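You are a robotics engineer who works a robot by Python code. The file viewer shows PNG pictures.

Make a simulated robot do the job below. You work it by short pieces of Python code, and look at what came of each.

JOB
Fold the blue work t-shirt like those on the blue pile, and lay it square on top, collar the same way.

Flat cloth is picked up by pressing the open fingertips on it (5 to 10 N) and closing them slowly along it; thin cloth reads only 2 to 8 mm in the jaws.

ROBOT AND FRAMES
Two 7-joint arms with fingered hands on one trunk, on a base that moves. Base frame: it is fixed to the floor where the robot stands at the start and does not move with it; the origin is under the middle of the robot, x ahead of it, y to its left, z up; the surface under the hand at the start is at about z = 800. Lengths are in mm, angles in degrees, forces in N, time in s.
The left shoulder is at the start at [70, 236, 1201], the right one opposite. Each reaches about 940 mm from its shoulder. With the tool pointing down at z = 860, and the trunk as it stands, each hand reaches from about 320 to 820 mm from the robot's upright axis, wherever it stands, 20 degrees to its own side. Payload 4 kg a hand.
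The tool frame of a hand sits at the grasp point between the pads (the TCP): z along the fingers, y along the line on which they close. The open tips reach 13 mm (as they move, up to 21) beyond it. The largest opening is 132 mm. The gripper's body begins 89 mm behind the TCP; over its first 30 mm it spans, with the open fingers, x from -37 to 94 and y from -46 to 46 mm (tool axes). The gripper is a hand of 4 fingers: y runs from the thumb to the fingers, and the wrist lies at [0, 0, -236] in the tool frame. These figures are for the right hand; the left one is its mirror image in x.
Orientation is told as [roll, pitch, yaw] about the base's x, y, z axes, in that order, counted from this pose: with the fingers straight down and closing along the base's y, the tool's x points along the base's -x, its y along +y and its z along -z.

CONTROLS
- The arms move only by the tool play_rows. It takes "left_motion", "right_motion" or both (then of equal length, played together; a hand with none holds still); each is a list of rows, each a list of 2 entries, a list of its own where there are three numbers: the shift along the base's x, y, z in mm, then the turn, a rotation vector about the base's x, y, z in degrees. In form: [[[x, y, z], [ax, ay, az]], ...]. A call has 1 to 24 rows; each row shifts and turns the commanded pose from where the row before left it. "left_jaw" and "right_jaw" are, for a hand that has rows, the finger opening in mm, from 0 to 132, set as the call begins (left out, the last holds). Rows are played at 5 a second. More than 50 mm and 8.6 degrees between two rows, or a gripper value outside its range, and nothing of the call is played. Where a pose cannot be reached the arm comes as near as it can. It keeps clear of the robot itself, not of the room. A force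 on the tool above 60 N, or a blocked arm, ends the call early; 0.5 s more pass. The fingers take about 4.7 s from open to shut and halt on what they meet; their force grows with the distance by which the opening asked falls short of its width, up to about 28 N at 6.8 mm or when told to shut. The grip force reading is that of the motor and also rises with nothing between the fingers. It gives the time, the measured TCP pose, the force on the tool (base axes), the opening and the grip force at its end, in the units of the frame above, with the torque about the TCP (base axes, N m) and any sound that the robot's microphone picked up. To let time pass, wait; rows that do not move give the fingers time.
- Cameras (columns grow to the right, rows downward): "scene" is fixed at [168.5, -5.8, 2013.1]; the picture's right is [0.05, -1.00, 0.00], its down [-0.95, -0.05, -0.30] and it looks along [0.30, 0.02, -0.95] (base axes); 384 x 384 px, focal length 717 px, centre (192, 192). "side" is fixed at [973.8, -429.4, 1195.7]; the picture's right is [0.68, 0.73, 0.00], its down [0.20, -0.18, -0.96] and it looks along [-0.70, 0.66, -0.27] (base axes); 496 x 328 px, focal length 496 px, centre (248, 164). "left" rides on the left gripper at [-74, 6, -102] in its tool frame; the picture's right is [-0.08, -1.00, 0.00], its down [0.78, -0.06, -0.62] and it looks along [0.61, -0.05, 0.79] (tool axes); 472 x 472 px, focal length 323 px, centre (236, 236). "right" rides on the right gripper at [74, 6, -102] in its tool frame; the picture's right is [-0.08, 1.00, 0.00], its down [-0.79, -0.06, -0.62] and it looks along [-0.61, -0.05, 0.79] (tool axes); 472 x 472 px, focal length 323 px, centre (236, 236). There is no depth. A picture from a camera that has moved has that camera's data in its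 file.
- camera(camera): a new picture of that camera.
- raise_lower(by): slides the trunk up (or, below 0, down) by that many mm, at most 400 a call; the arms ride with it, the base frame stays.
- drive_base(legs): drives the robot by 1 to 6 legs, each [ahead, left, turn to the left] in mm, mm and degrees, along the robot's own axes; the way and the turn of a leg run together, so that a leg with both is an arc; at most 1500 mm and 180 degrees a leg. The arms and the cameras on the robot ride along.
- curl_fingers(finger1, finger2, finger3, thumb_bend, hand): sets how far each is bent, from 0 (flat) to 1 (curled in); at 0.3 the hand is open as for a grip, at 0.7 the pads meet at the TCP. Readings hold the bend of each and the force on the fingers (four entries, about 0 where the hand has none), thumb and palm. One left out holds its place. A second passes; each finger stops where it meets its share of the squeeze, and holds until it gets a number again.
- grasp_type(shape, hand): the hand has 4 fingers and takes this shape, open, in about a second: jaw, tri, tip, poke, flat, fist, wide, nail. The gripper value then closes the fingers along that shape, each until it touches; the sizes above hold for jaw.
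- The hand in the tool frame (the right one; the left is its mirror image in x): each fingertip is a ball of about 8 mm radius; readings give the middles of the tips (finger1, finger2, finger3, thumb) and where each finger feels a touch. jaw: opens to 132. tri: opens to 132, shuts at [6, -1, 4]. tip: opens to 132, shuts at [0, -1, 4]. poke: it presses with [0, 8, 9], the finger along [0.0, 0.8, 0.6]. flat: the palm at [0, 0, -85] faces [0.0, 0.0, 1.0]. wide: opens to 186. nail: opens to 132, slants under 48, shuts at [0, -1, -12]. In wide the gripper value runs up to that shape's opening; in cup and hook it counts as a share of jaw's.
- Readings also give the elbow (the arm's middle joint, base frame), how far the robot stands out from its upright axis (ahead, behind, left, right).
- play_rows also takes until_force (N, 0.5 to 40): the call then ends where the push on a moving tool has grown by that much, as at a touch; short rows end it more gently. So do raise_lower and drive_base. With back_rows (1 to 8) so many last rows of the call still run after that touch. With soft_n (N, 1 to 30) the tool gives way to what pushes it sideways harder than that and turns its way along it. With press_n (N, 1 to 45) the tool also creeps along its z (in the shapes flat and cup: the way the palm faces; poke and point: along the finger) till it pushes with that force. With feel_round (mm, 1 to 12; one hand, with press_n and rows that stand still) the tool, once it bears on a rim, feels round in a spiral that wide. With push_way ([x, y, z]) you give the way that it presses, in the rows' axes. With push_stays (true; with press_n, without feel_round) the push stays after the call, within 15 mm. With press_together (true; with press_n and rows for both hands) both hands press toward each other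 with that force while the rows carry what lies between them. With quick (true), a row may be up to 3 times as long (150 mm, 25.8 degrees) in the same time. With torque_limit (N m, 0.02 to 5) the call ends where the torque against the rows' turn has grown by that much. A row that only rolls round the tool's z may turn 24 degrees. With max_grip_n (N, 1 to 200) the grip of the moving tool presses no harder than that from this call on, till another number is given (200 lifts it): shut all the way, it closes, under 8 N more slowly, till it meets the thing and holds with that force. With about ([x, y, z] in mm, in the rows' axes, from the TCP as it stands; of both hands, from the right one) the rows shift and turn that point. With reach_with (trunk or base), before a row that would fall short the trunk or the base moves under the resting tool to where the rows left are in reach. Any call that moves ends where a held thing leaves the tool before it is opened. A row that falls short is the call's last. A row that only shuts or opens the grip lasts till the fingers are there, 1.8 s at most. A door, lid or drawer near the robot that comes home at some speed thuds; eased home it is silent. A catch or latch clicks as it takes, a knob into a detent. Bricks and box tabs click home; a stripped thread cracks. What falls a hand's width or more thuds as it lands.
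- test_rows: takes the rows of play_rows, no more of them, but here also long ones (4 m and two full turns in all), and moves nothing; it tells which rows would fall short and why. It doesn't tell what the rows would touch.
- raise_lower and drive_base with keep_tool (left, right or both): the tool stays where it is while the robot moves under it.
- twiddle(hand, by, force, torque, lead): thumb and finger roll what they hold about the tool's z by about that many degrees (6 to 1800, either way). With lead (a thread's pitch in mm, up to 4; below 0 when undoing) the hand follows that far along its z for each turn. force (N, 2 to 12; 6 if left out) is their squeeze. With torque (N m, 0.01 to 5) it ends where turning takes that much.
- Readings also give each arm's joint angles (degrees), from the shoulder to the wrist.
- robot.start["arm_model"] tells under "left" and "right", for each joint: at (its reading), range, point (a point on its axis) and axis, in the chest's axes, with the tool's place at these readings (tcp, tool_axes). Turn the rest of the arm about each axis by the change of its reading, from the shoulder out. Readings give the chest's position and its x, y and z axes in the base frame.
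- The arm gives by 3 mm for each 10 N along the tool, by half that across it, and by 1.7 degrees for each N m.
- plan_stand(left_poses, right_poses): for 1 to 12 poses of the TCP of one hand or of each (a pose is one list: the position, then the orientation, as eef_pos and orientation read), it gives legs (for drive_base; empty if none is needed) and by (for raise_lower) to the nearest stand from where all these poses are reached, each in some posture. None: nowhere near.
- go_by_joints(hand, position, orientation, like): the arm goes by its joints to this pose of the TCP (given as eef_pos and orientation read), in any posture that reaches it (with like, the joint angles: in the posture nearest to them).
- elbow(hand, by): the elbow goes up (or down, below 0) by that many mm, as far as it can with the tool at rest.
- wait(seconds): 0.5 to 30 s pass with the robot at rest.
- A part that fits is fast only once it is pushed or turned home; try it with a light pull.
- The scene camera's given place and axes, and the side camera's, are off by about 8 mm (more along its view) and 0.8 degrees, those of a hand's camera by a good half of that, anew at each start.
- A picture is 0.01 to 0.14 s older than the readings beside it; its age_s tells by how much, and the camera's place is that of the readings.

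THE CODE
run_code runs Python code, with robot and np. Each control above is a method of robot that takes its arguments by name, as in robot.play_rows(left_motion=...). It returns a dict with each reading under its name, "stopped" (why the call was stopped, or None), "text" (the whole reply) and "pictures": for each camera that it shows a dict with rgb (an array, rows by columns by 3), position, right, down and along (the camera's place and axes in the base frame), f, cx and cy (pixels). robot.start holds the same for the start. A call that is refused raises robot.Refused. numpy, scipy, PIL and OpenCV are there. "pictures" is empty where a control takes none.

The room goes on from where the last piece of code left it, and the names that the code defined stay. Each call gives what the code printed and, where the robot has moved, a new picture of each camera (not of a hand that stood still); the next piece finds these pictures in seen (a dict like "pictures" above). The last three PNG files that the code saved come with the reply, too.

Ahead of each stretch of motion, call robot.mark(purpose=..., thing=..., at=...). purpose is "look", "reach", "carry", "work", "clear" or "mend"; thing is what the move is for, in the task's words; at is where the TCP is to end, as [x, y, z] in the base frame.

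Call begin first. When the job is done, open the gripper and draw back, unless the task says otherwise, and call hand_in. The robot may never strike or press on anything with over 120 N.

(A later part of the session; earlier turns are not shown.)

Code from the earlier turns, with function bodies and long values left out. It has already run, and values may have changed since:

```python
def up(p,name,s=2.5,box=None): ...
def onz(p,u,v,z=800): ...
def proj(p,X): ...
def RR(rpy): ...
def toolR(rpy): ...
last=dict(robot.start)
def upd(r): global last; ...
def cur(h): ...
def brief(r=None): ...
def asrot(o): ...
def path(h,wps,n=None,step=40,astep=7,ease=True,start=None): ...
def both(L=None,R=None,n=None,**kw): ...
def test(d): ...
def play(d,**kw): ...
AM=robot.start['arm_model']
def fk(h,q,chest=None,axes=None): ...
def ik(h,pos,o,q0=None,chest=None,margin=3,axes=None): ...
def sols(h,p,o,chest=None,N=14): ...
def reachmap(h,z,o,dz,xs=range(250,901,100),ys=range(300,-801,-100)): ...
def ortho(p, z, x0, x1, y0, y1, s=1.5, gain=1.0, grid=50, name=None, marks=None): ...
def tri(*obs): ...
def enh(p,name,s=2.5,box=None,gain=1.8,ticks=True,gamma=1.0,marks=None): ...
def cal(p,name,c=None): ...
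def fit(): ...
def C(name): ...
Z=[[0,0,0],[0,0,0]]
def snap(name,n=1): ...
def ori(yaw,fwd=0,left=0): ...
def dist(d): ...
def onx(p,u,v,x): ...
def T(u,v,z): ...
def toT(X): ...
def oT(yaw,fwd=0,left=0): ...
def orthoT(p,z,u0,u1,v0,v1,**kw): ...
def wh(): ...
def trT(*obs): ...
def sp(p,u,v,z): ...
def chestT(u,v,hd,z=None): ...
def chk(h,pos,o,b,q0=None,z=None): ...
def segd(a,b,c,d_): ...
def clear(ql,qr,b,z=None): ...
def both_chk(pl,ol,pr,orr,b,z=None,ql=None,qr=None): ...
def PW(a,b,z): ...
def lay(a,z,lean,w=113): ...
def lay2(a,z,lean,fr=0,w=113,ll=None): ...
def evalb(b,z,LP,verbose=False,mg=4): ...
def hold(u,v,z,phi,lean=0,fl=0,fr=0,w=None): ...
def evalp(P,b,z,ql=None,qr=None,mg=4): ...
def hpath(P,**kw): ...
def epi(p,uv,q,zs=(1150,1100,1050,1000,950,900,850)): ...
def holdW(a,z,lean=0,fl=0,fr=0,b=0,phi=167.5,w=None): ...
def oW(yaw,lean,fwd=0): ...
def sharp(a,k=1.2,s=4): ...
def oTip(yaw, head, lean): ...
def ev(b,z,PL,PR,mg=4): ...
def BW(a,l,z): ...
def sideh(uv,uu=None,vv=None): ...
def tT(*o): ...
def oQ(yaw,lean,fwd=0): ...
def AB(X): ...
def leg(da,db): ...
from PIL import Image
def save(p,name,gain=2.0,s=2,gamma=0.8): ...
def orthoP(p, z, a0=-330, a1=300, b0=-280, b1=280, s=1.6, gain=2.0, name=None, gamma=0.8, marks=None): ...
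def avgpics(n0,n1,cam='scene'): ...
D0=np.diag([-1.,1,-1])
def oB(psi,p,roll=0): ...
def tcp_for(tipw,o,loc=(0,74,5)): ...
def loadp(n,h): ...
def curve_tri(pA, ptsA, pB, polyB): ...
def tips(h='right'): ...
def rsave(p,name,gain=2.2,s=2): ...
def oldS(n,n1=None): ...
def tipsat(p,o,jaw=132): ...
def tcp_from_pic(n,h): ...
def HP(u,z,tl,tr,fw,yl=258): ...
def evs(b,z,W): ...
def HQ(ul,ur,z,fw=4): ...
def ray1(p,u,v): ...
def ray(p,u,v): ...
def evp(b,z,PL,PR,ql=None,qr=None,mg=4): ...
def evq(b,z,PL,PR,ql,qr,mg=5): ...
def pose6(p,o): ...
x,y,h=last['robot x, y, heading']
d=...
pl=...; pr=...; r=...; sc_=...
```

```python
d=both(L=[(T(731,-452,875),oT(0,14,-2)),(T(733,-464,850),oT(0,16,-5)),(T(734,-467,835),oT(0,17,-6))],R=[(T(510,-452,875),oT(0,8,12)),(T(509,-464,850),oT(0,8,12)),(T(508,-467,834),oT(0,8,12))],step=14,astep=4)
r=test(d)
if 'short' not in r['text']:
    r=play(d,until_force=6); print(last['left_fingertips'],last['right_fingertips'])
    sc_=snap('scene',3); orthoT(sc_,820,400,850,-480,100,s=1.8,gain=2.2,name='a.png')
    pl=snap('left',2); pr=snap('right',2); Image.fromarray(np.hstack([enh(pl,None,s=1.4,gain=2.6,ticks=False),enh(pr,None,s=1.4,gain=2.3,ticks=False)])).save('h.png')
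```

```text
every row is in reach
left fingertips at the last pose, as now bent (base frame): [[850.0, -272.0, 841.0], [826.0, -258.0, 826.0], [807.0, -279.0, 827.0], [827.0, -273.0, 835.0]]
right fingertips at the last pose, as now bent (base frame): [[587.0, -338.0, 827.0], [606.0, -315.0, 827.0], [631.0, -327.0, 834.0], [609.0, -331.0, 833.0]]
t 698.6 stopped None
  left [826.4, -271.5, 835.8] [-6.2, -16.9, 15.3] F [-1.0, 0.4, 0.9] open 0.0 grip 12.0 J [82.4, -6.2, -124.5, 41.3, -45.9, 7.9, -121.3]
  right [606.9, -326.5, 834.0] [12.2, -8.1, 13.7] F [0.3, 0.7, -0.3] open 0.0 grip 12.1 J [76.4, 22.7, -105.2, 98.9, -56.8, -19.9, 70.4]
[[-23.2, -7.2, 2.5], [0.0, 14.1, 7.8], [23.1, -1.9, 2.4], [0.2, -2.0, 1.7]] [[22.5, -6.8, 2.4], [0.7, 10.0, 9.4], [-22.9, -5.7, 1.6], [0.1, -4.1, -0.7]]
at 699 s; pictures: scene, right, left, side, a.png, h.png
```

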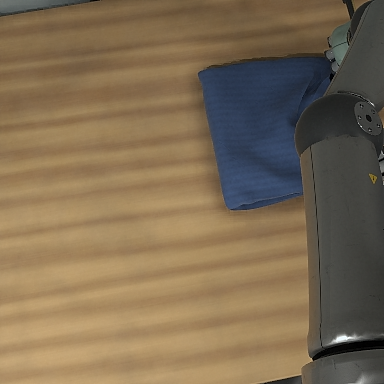

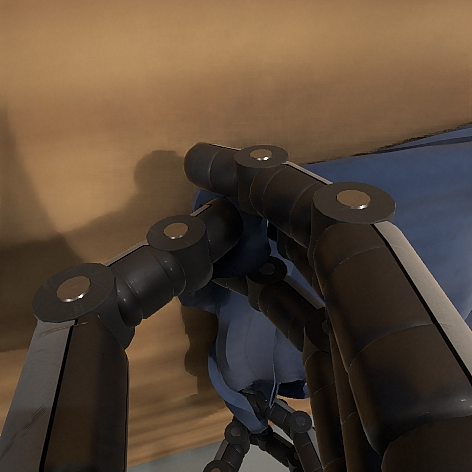

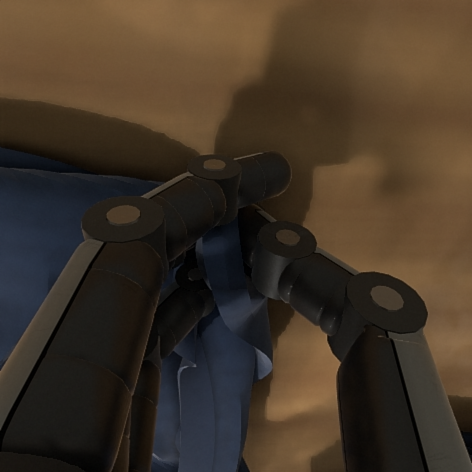

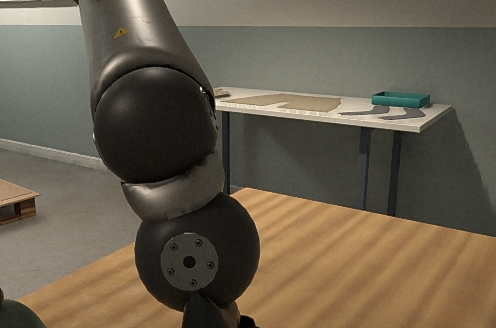

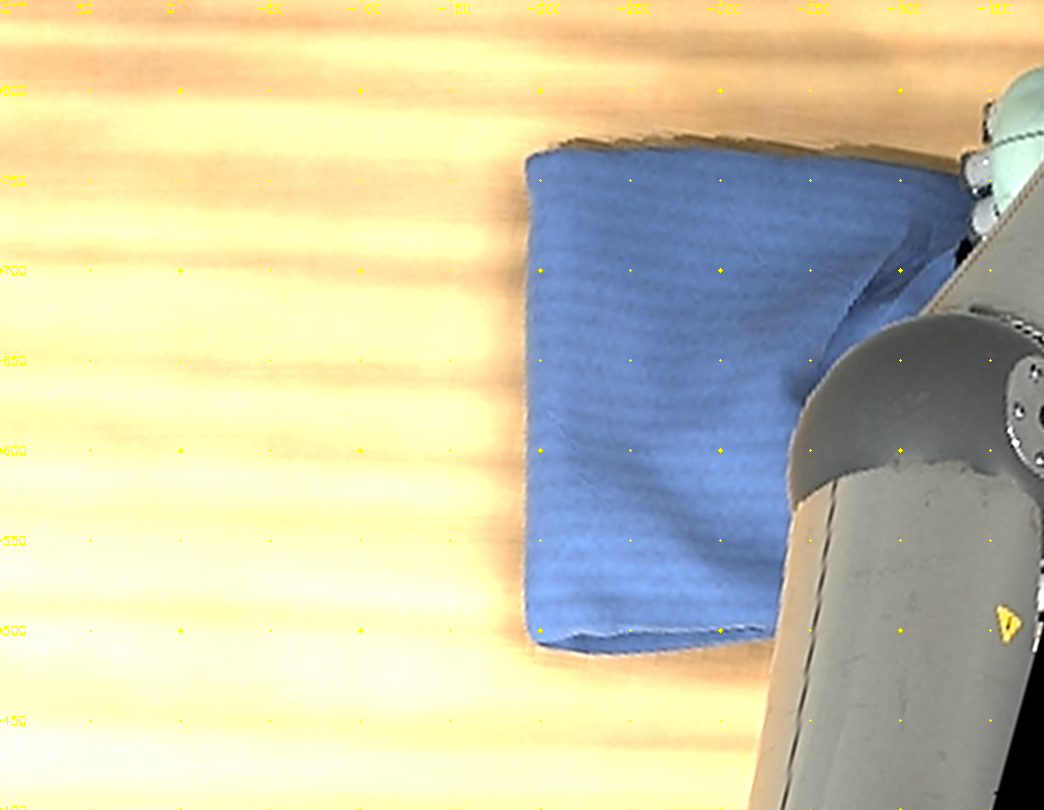

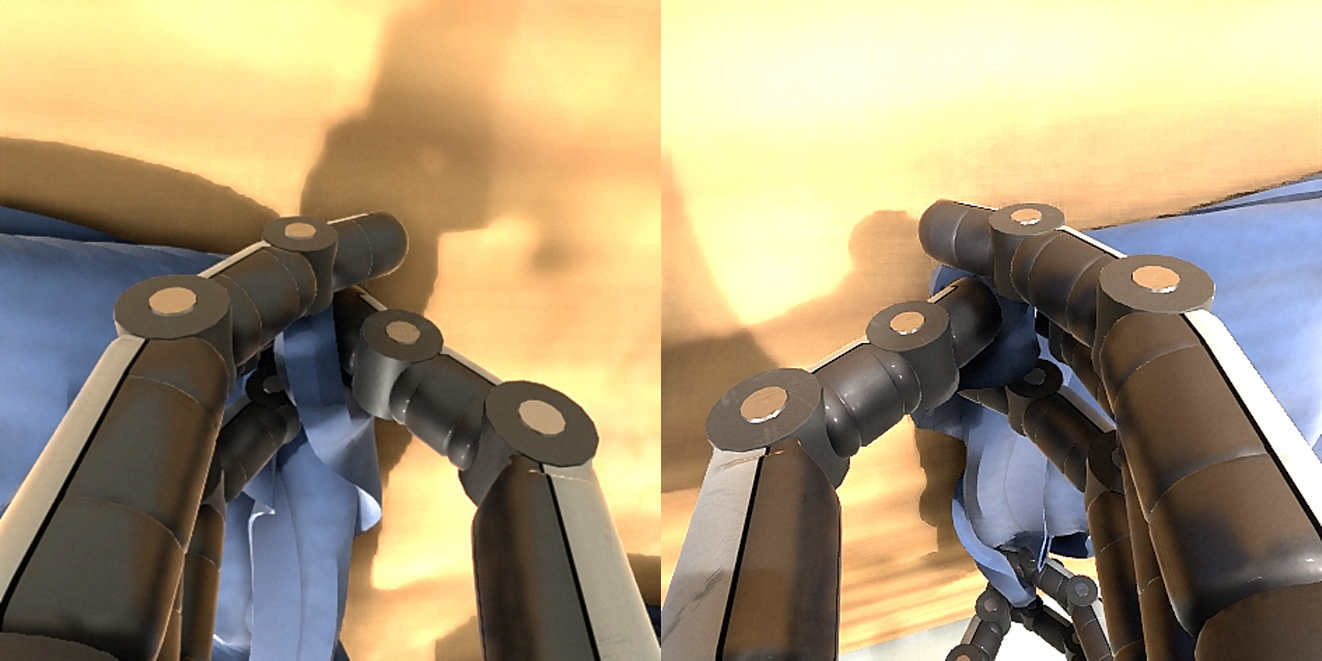

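```python
for h in ['left','right']:
    print(h, cur(h))
ps={c:robot.camera(camera=c)['pictures'][c] for c in ['scene','side','left','right']}
from PIL import Image
def tile(ims,name):
    H=max(i.shape[0] for i in ims); W=sum(i.shape[1] for i in ims)
    o=np.zeros((H,W,3),np.uint8); x=0
    for i in ims:
        o[:i.shape[0],x:x+i.shape[1]]=i; x+=i.shape[1]
    Image.fromarray(o).save(name)
tile([ps['scene']['rgb'],ps['side']['rgb']],'a.png')
tile([ps['left']['rgb'],ps['right']['rgb']],'b.png')
```

```text
left (array([ 826.4, -271.5,  835.8]), Rotation.from_matrix(array([[ 0.9, -0.2, -0.3],
                            [ 0.3,  1. ,  0. ],
                            [ 0.3, -0.1,  1. ]])))
right (array([ 606.9, -326.5,  834. ]), Rotation.from_matrix(array([[ 1. , -0.3, -0.1],
                            [ 0.2,  0.9, -0.2],
                            [ 0.1,  0.2,  1. ]])))
at 699 s; pictures: a.png, b.png
```

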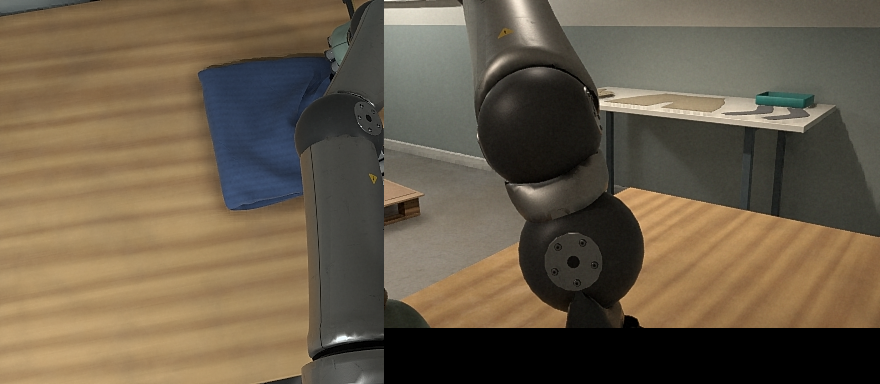

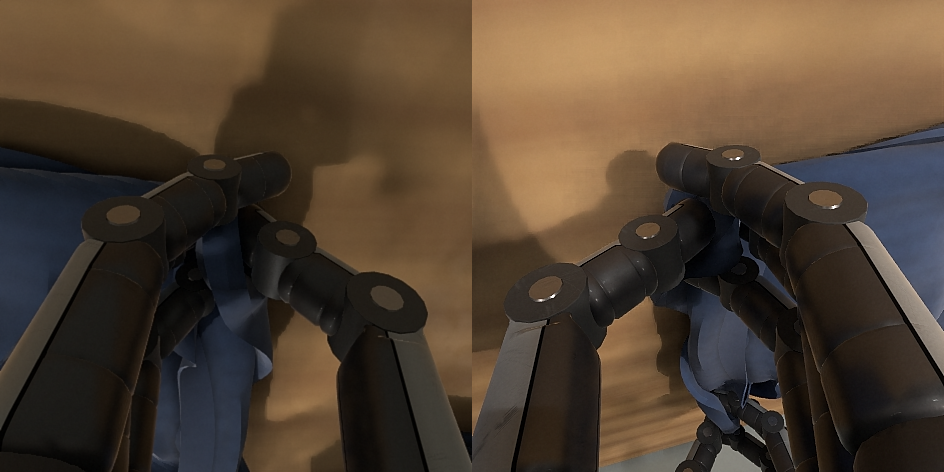

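```python
robot.mark(purpose='clear',thing='blue work t-shirt',at=T(734,-480,885).tolist())
print(Z)
r=play({'left_motion':[Z]*9,'right_motion':[Z]*9},left_jaw=48,right_jaw=48)
pl=snap('left',2);pr=snap('right',2)
save(pl,'a.png',gain=2.0);save(pr,'b.png',gain=2.0)
```

```text
[[0, 0, 0], [0, 0, 0]]
t 701.4 stopped None
  left [826.7, -271.4, 835.8] [-6.2, -16.9, 15.3] F [-0.1, 0.1, 0.8] open 47.7 grip 0.1 J [82.4, -6.2, -124.5, 41.3, -45.9, 7.9, -121.3]
  right [606.9, -326.6, 833.8] [12.2, -8.1, 13.7] F [-0.4, 0.3, -1.1] open 48.1 grip 0.1 J [76.4, 22.6, -105.2, 98.9, -56.8, -19.9, 70.4]
at 701 s; pictures: scene, right, left, side, a.png, b.png
```

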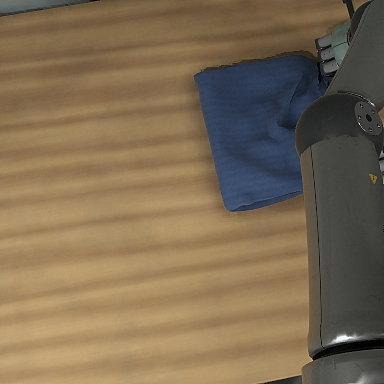

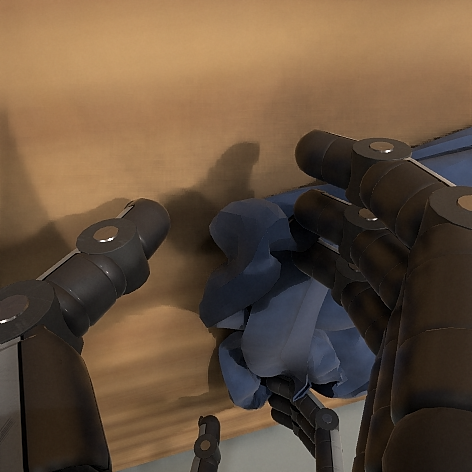

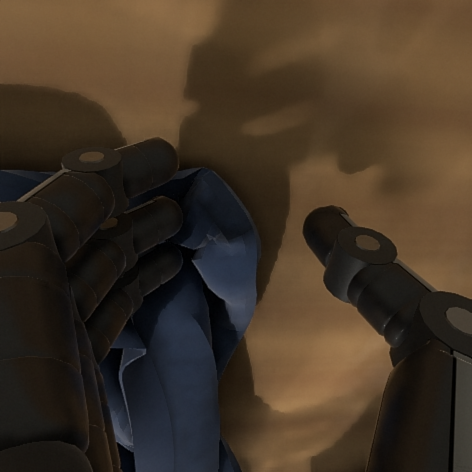

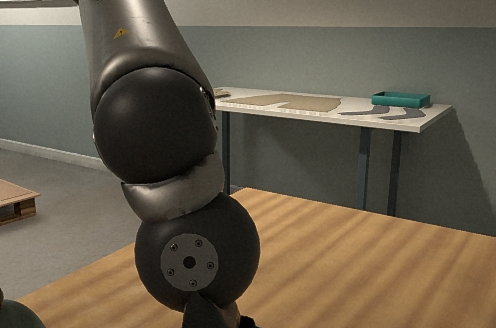

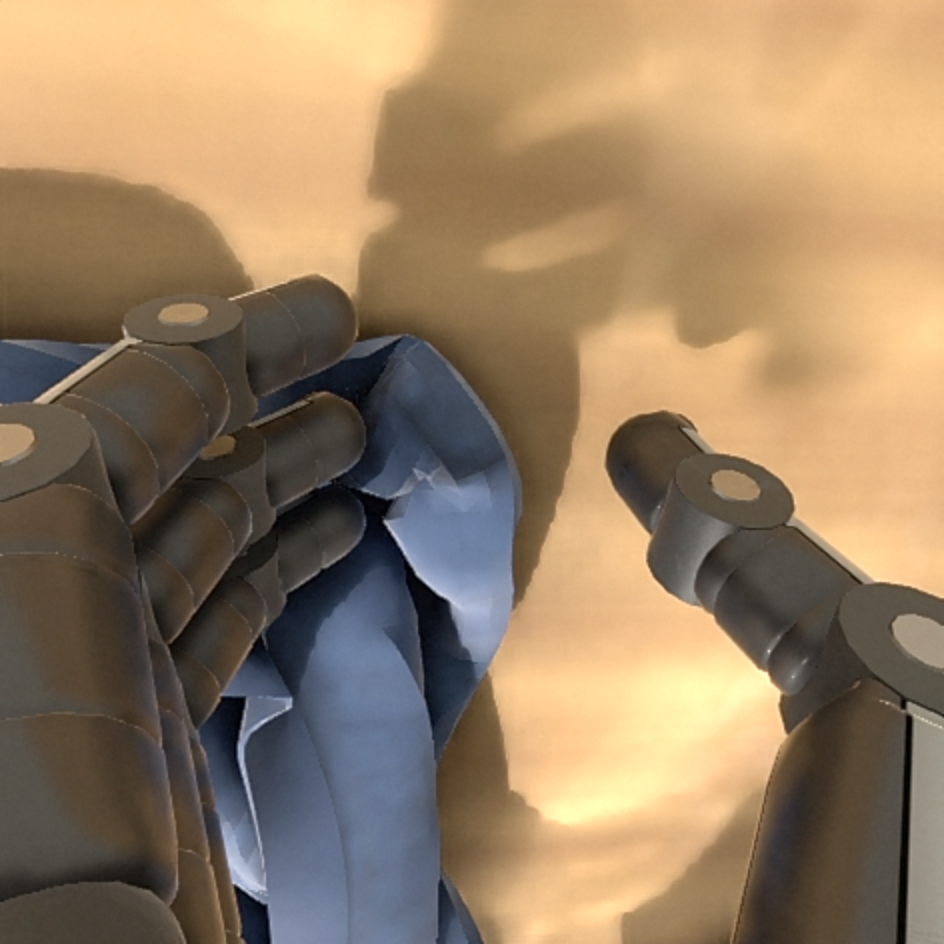

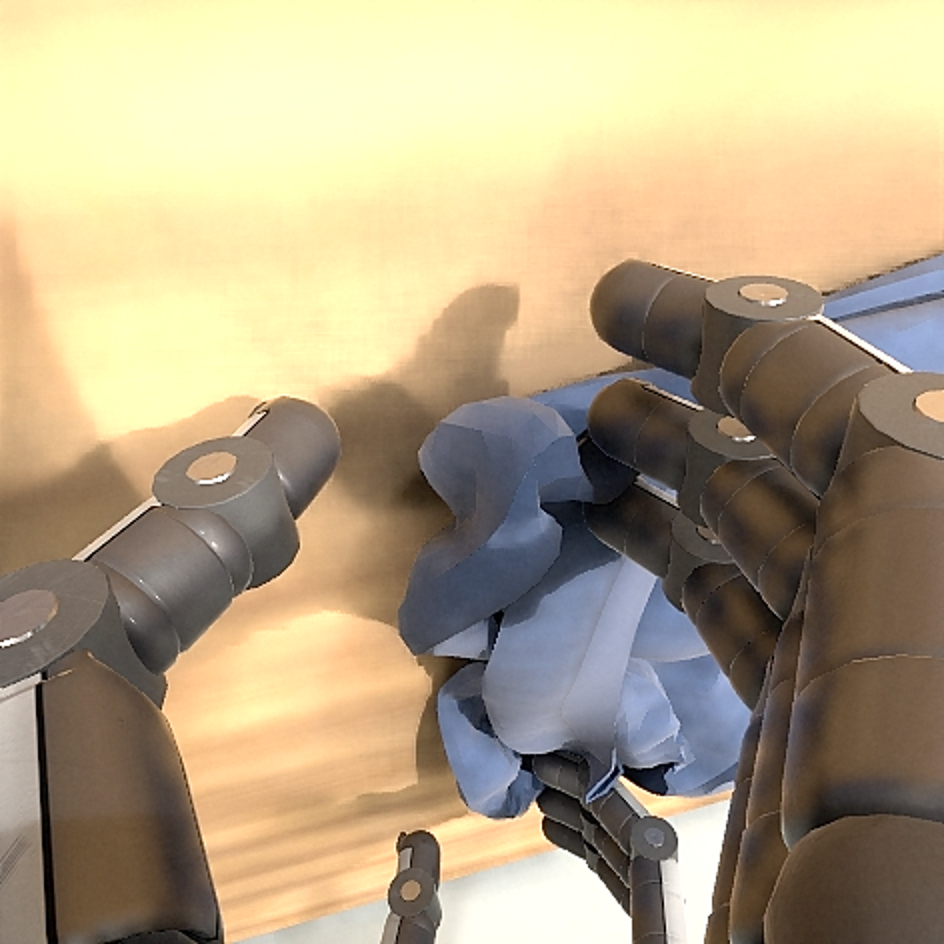

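```python
print(AM['left']['range'])
def tipsT(h,pose=None):
    p,o=pose or cur(h); M=asrot(o).as_matrix()@D0
    return [toT(np.array(p)+M@np.array(t)).round(0).tolist() for t in last[h+'_fingertips']]
print(tipsT('left'),tipsT('right'))
Lw=[(T(736,-505,842),oT(0,17,-14)),(T(738,-535,848),oT(0,17,-22))]
Rw=[(T(506,-505,838),oT(0,8,4)),(T(504,-535,843),oT(0,8,-4))]
for w in Lw: print(tipsT('left',w))
for w in Rw: print(tipsT('right',w))
d=both(L=Lw,R=Rw,step=12)
test(d)
evp((23.6,-453.5,13.9-14.3),last['chest position'][2],Lw,Rw)
print(last['chest position'], {k:v for k,v in last.items() if 'base' in k or 'chest' in k})
```

```text
[[-66.0, 170.0], [-23.0, 147.0], [-147.0, 147.0], [2.0, 144.0], [-84.0, 84.0], [-115.0, 115.0], [-172.0, 172.0]]
[[758.0, -436.0, 834.0], [736.0, -437.0, 828.0], [714.0, -436.0, 821.0], [734.0, -502.0, 836.0]] [[485.0, -433.0, 832.0], [508.0, -433.0, 835.0], [531.0, -435.0, 839.0], [509.0, -499.0, 823.0]]
[[761.0, -475.0, 836.0], [739.0, -476.0, 830.0], [717.0, -476.0, 823.0], [735.0, -539.0, 847.0]]
[[763.0, -506.0, 838.0], [741.0, -508.0, 832.0], [719.0, -508.0, 825.0], [736.0, -568.0, 857.0]]
[[484.0, -472.0, 832.0], [507.0, -472.0, 835.0], [530.0, -473.0, 839.0], [507.0, -539.0, 832.0]]
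[[482.0, -503.0, 832.0], [506.0, -503.0, 835.0], [528.0, -504.0, 839.0], [504.0, -569.0, 841.0]]
every row is in reach
left fingertips at the last pose, as now bent (base frame): [[865.0, -302.0, 838.0], [844.0, -309.0, 832.0], [823.0, -315.0, 825.0], [855.0, -368.0, 857.0]]
right fingertips at the last pose, as now bent (base frame): [[592.0, -369.0, 833.0], [614.0, -363.0, 836.0], [636.0, -358.0, 839.0], [630.0, -427.0, 842.0]]
(23.6, -453.5, -0.40000000000000036) 1316.9
  [ 736. -505.  842.] [ 506. -505.  838.] L [  81.   -5. -122.   41.  -40.   10. -122.] 0.0 R [  79.   21. -107.   99.  -65.  -20.   75.] 0.0 165
  [ 738. -535.  848.] [ 504. -535.  843.] L [  79.   -4. -119.   41.  -35.   12. -123.] 0.0 R [  81.   18. -109.   98.  -72.  -20.   79.] 0.0 161
[136.9, -433.0, 1316.9] {'chest position': [136.9, -433.0, 1316.9], 'chest axes': [[0.9699, 0.2433, -0.0043], [-0.2433, 0.9699, 0.0005], [0.0043, 0.0005, 1.0]]}
at 701 s; pictures: scene, side
```

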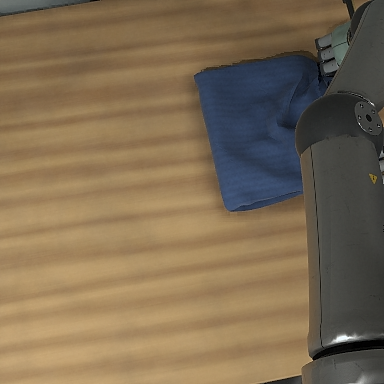

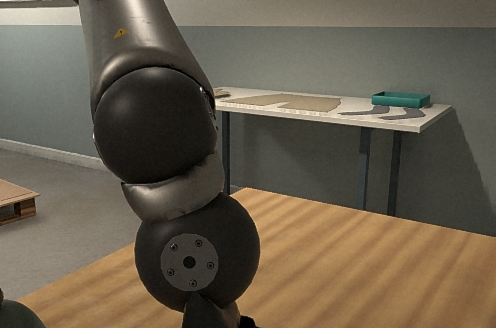

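```python
Lw=[(T(736,-500,842),oT(0,14,-13)),(T(738,-528,847),oT(0,12,-20))]
Rw=[(T(507,-495,837),oT(0,4,2)),(T(505,-518,842),oT(0,0,-9))]
for w in Lw: print(tipsT('left',w))
for w in Rw: print(tipsT('right',w))
d=both(L=Lw,R=Rw,step=12)
r=test(d)
if 'short' not in r['text']:
    robot.mark(purpose='work',thing='blue work t-shirt (smooth the shoulders)',at=Lw[-1][0].tolist())
    play(d)
pl=snap('left',2);pr=snap('right',2)
save(pl,'a.png',gain=2.0);save(pr,'b.png',gain=1.6)
```

```text
[[760.0, -470.0, 836.0], [738.0, -471.0, 830.0], [716.0, -470.0, 824.0], [735.0, -534.0, 846.0]]
[[763.0, -499.0, 836.0], [740.0, -501.0, 832.0], [718.0, -500.0, 826.0], [737.0, -562.0, 855.0]]
[[485.0, -462.0, 831.0], [508.0, -462.0, 833.0], [531.0, -463.0, 835.0], [507.0, -529.0, 832.0]]
[[482.0, -487.0, 832.0], [506.0, -487.0, 831.0], [529.0, -488.0, 832.0], [505.0, -552.0, 843.0]]
every row is in reach
left fingertips at the last pose, as now bent (base frame): [[862.0, -295.0, 836.0], [841.0, -302.0, 832.0], [819.0, -308.0, 826.0], [853.0, -362.0, 855.0]]
right fingertips at the last pose, as now bent (base frame): [[588.0, -353.0, 832.0], [610.0, -348.0, 832.0], [633.0, -342.0, 832.0], [626.0, -411.0, 844.0]]
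t 704.2 stopped None
  left [845.7, -328.3, 846.2] [-20.2, -12.0, 16.6] F [0.1, 0.4, 0.4] open 47.7 grip 0.1 J [79.2, -9.5, -121.5, 29.6, -39.9, 22.1, -124.3]
  right [617.2, -377.0, 842.4] [-9.2, -0.1, 14.2] F [-0.7, 0.4, -1.2] open 47.9 grip 0.0 J [85.6, 8.6, -114.2, 87.7, -74.1, -5.4, 80.0]
at 704 s; pictures: scene, right, left, side, a.png, b.png
```

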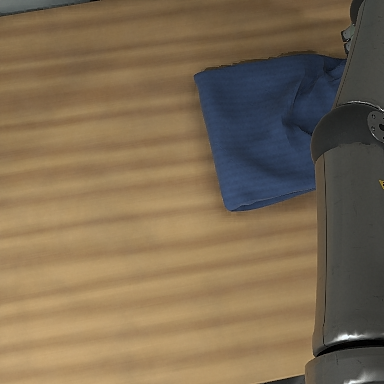

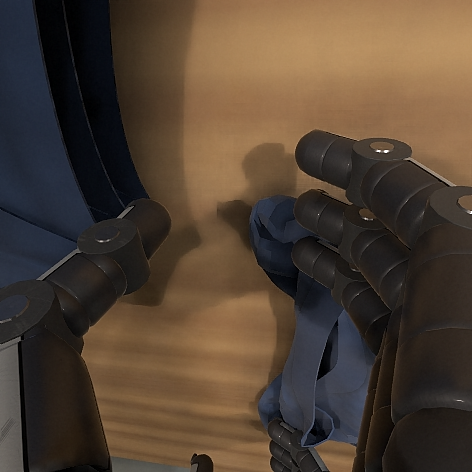

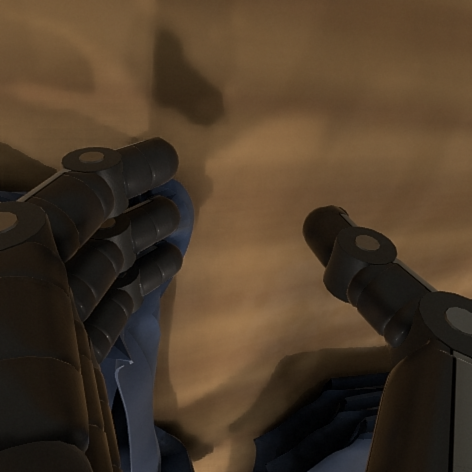

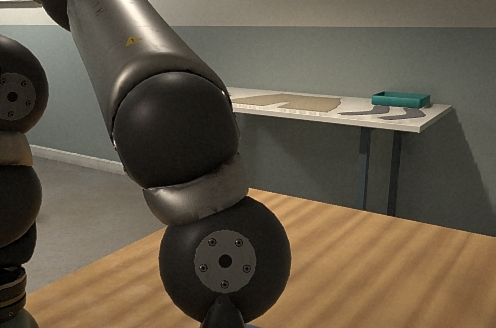

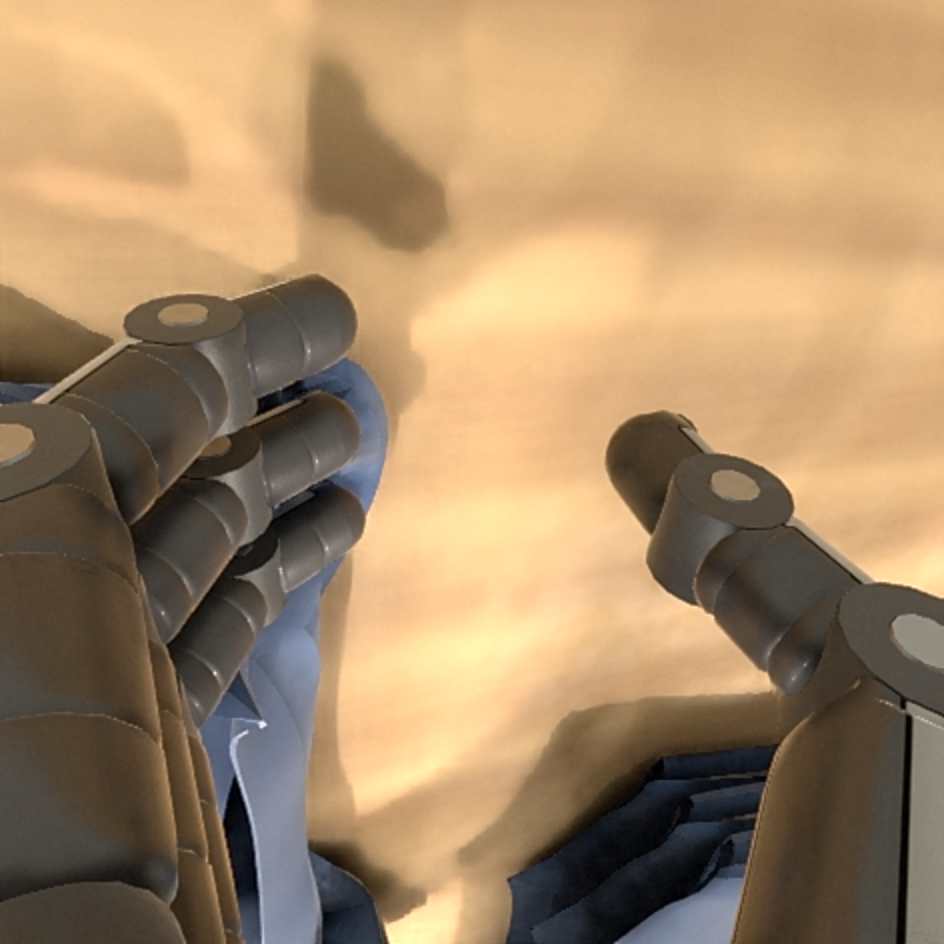

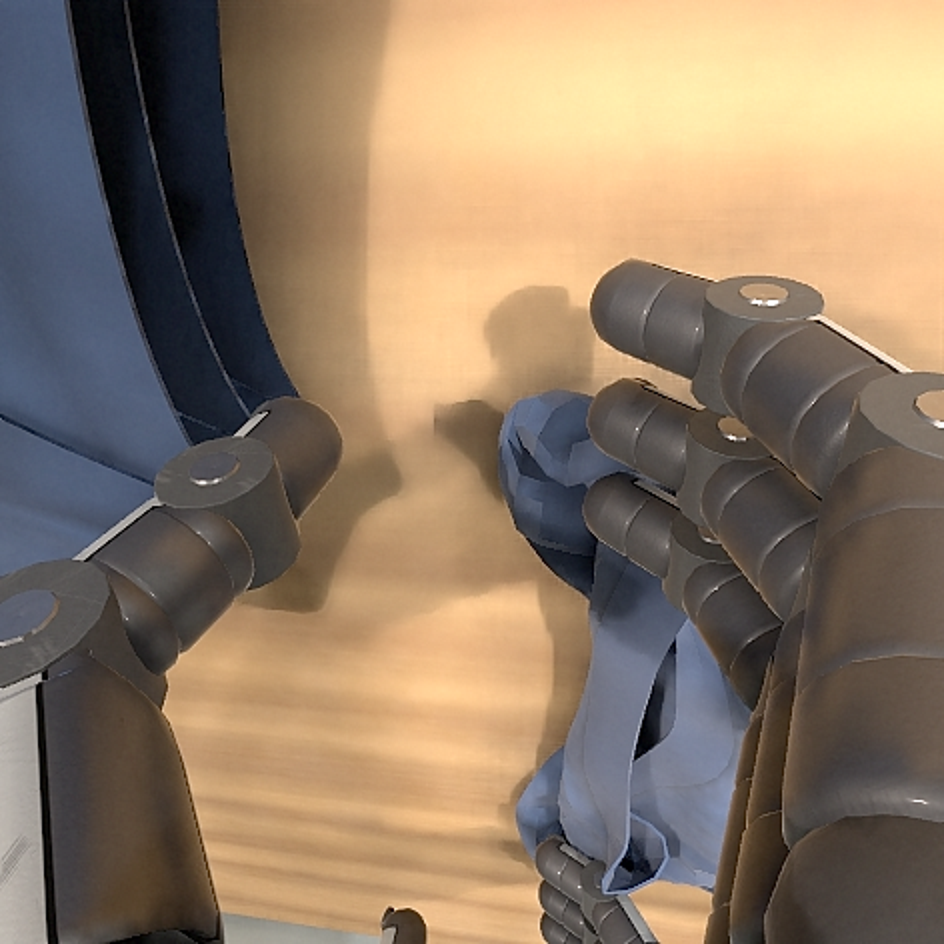

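```python
Lw=[(T(738,-530,870),oT(0,12,-18)),(T(738,-505,925),oT(0,14,-8))]
Rw=[(T(505,-519,868),oT(0,0,-8)),(T(506,-500,925),oT(0,4,4))]
d=both(L=Lw,R=Rw,step=18)
r=test(d)
if 'short' not in r['text']:
    robot.mark(purpose='clear',thing='blue work t-shirt',at=Lw[-1][0].tolist())
    play(d)
pl=snap('left',2);pr=snap('right',2)
save(pl,'a.png',gain=2.0);save(pr,'b.png',gain=1.6)
```

```text
every row is in reach
left fingertips at the last pose, as now bent (base frame): [[855.0, -272.0, 922.0], [834.0, -278.0, 916.0], [812.0, -284.0, 911.0], [848.0, -341.0, 926.0]]
right fingertips at the last pose, as now bent (base frame): [[585.0, -334.0, 920.0], [607.0, -329.0, 922.0], [629.0, -323.0, 923.0], [623.0, -393.0, 919.0]]
t 706.7 stopped None
  left [840.1, -309.0, 925.3] [-8.3, -13.8, 15.0] F [0.2, 0.2, 0.2] open 47.7 grip 0.1 J [90.6, -9.7, -122.0, 39.8, -53.0, 17.1, -120.5]
  right [614.3, -360.0, 924.1] [3.9, -3.7, 13.9] F [-0.6, 0.2, -1.6] open 48.1 grip 0.1 J [93.7, 20.2, -109.4, 104.3, -67.4, -4.5, 83.2]
at 707 s; pictures: scene, right, left, side, a.png, b.png
```

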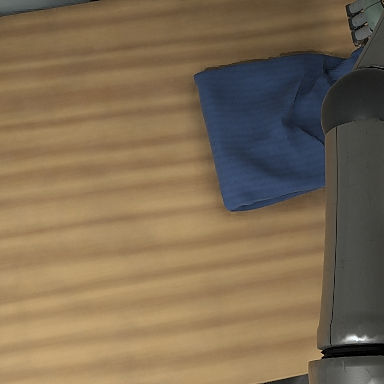

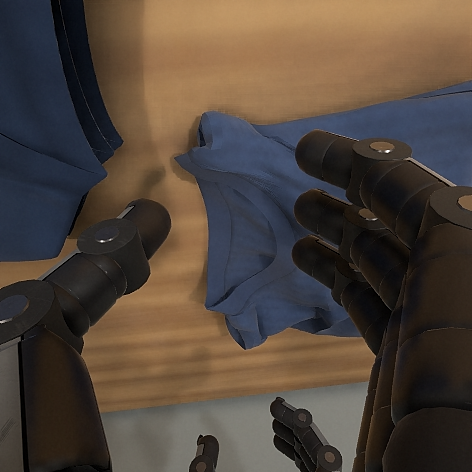

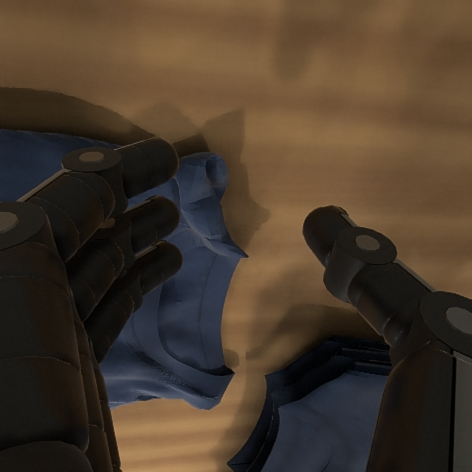

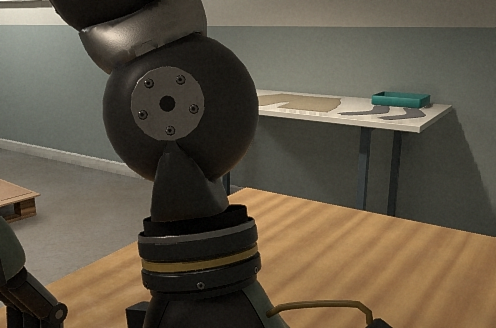

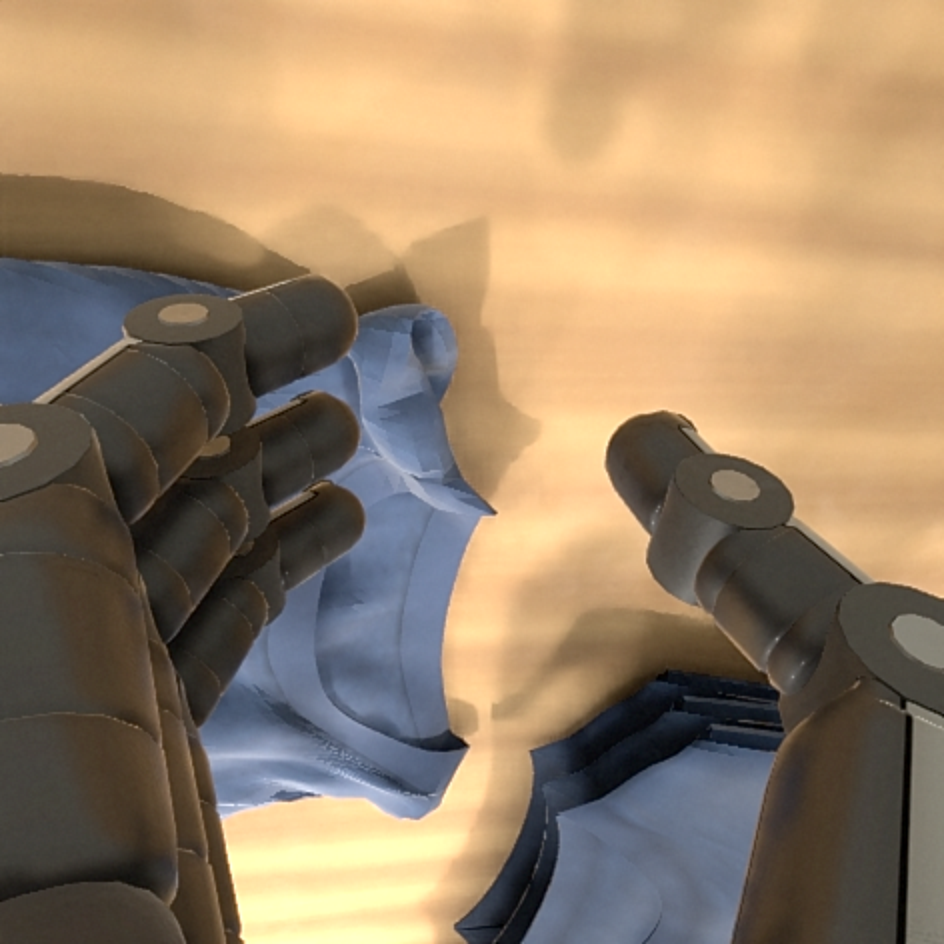

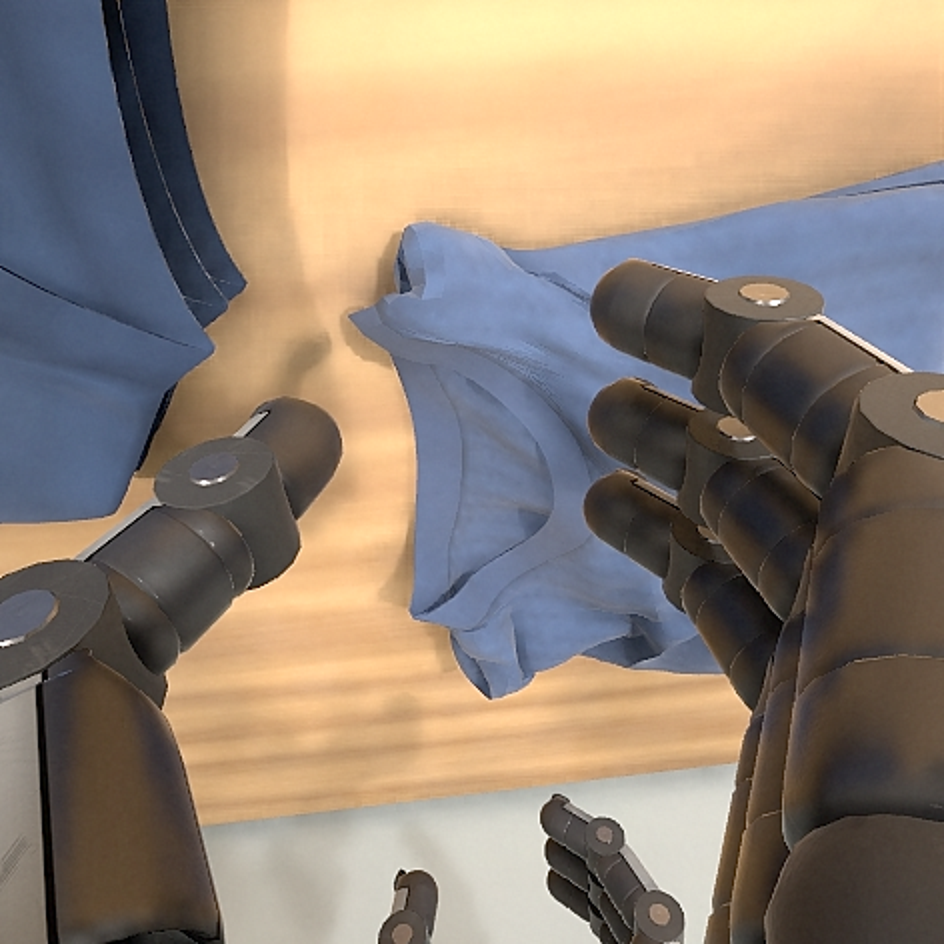

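```python
sc=snap('scene',3)
orthoT(pr,818,420,840,-620,-140,s=1.8,gain=1.6,name='a.png')
orthoT(pl,818,420,840,-620,-140,s=1.8,gain=2.2,name='b.png')
orthoT(sc,818,420,840,-620,-140,s=1.8,gain=1.8,name='c.png')
```

```text
at 707 s; pictures: a.png, b.png, c.png
```

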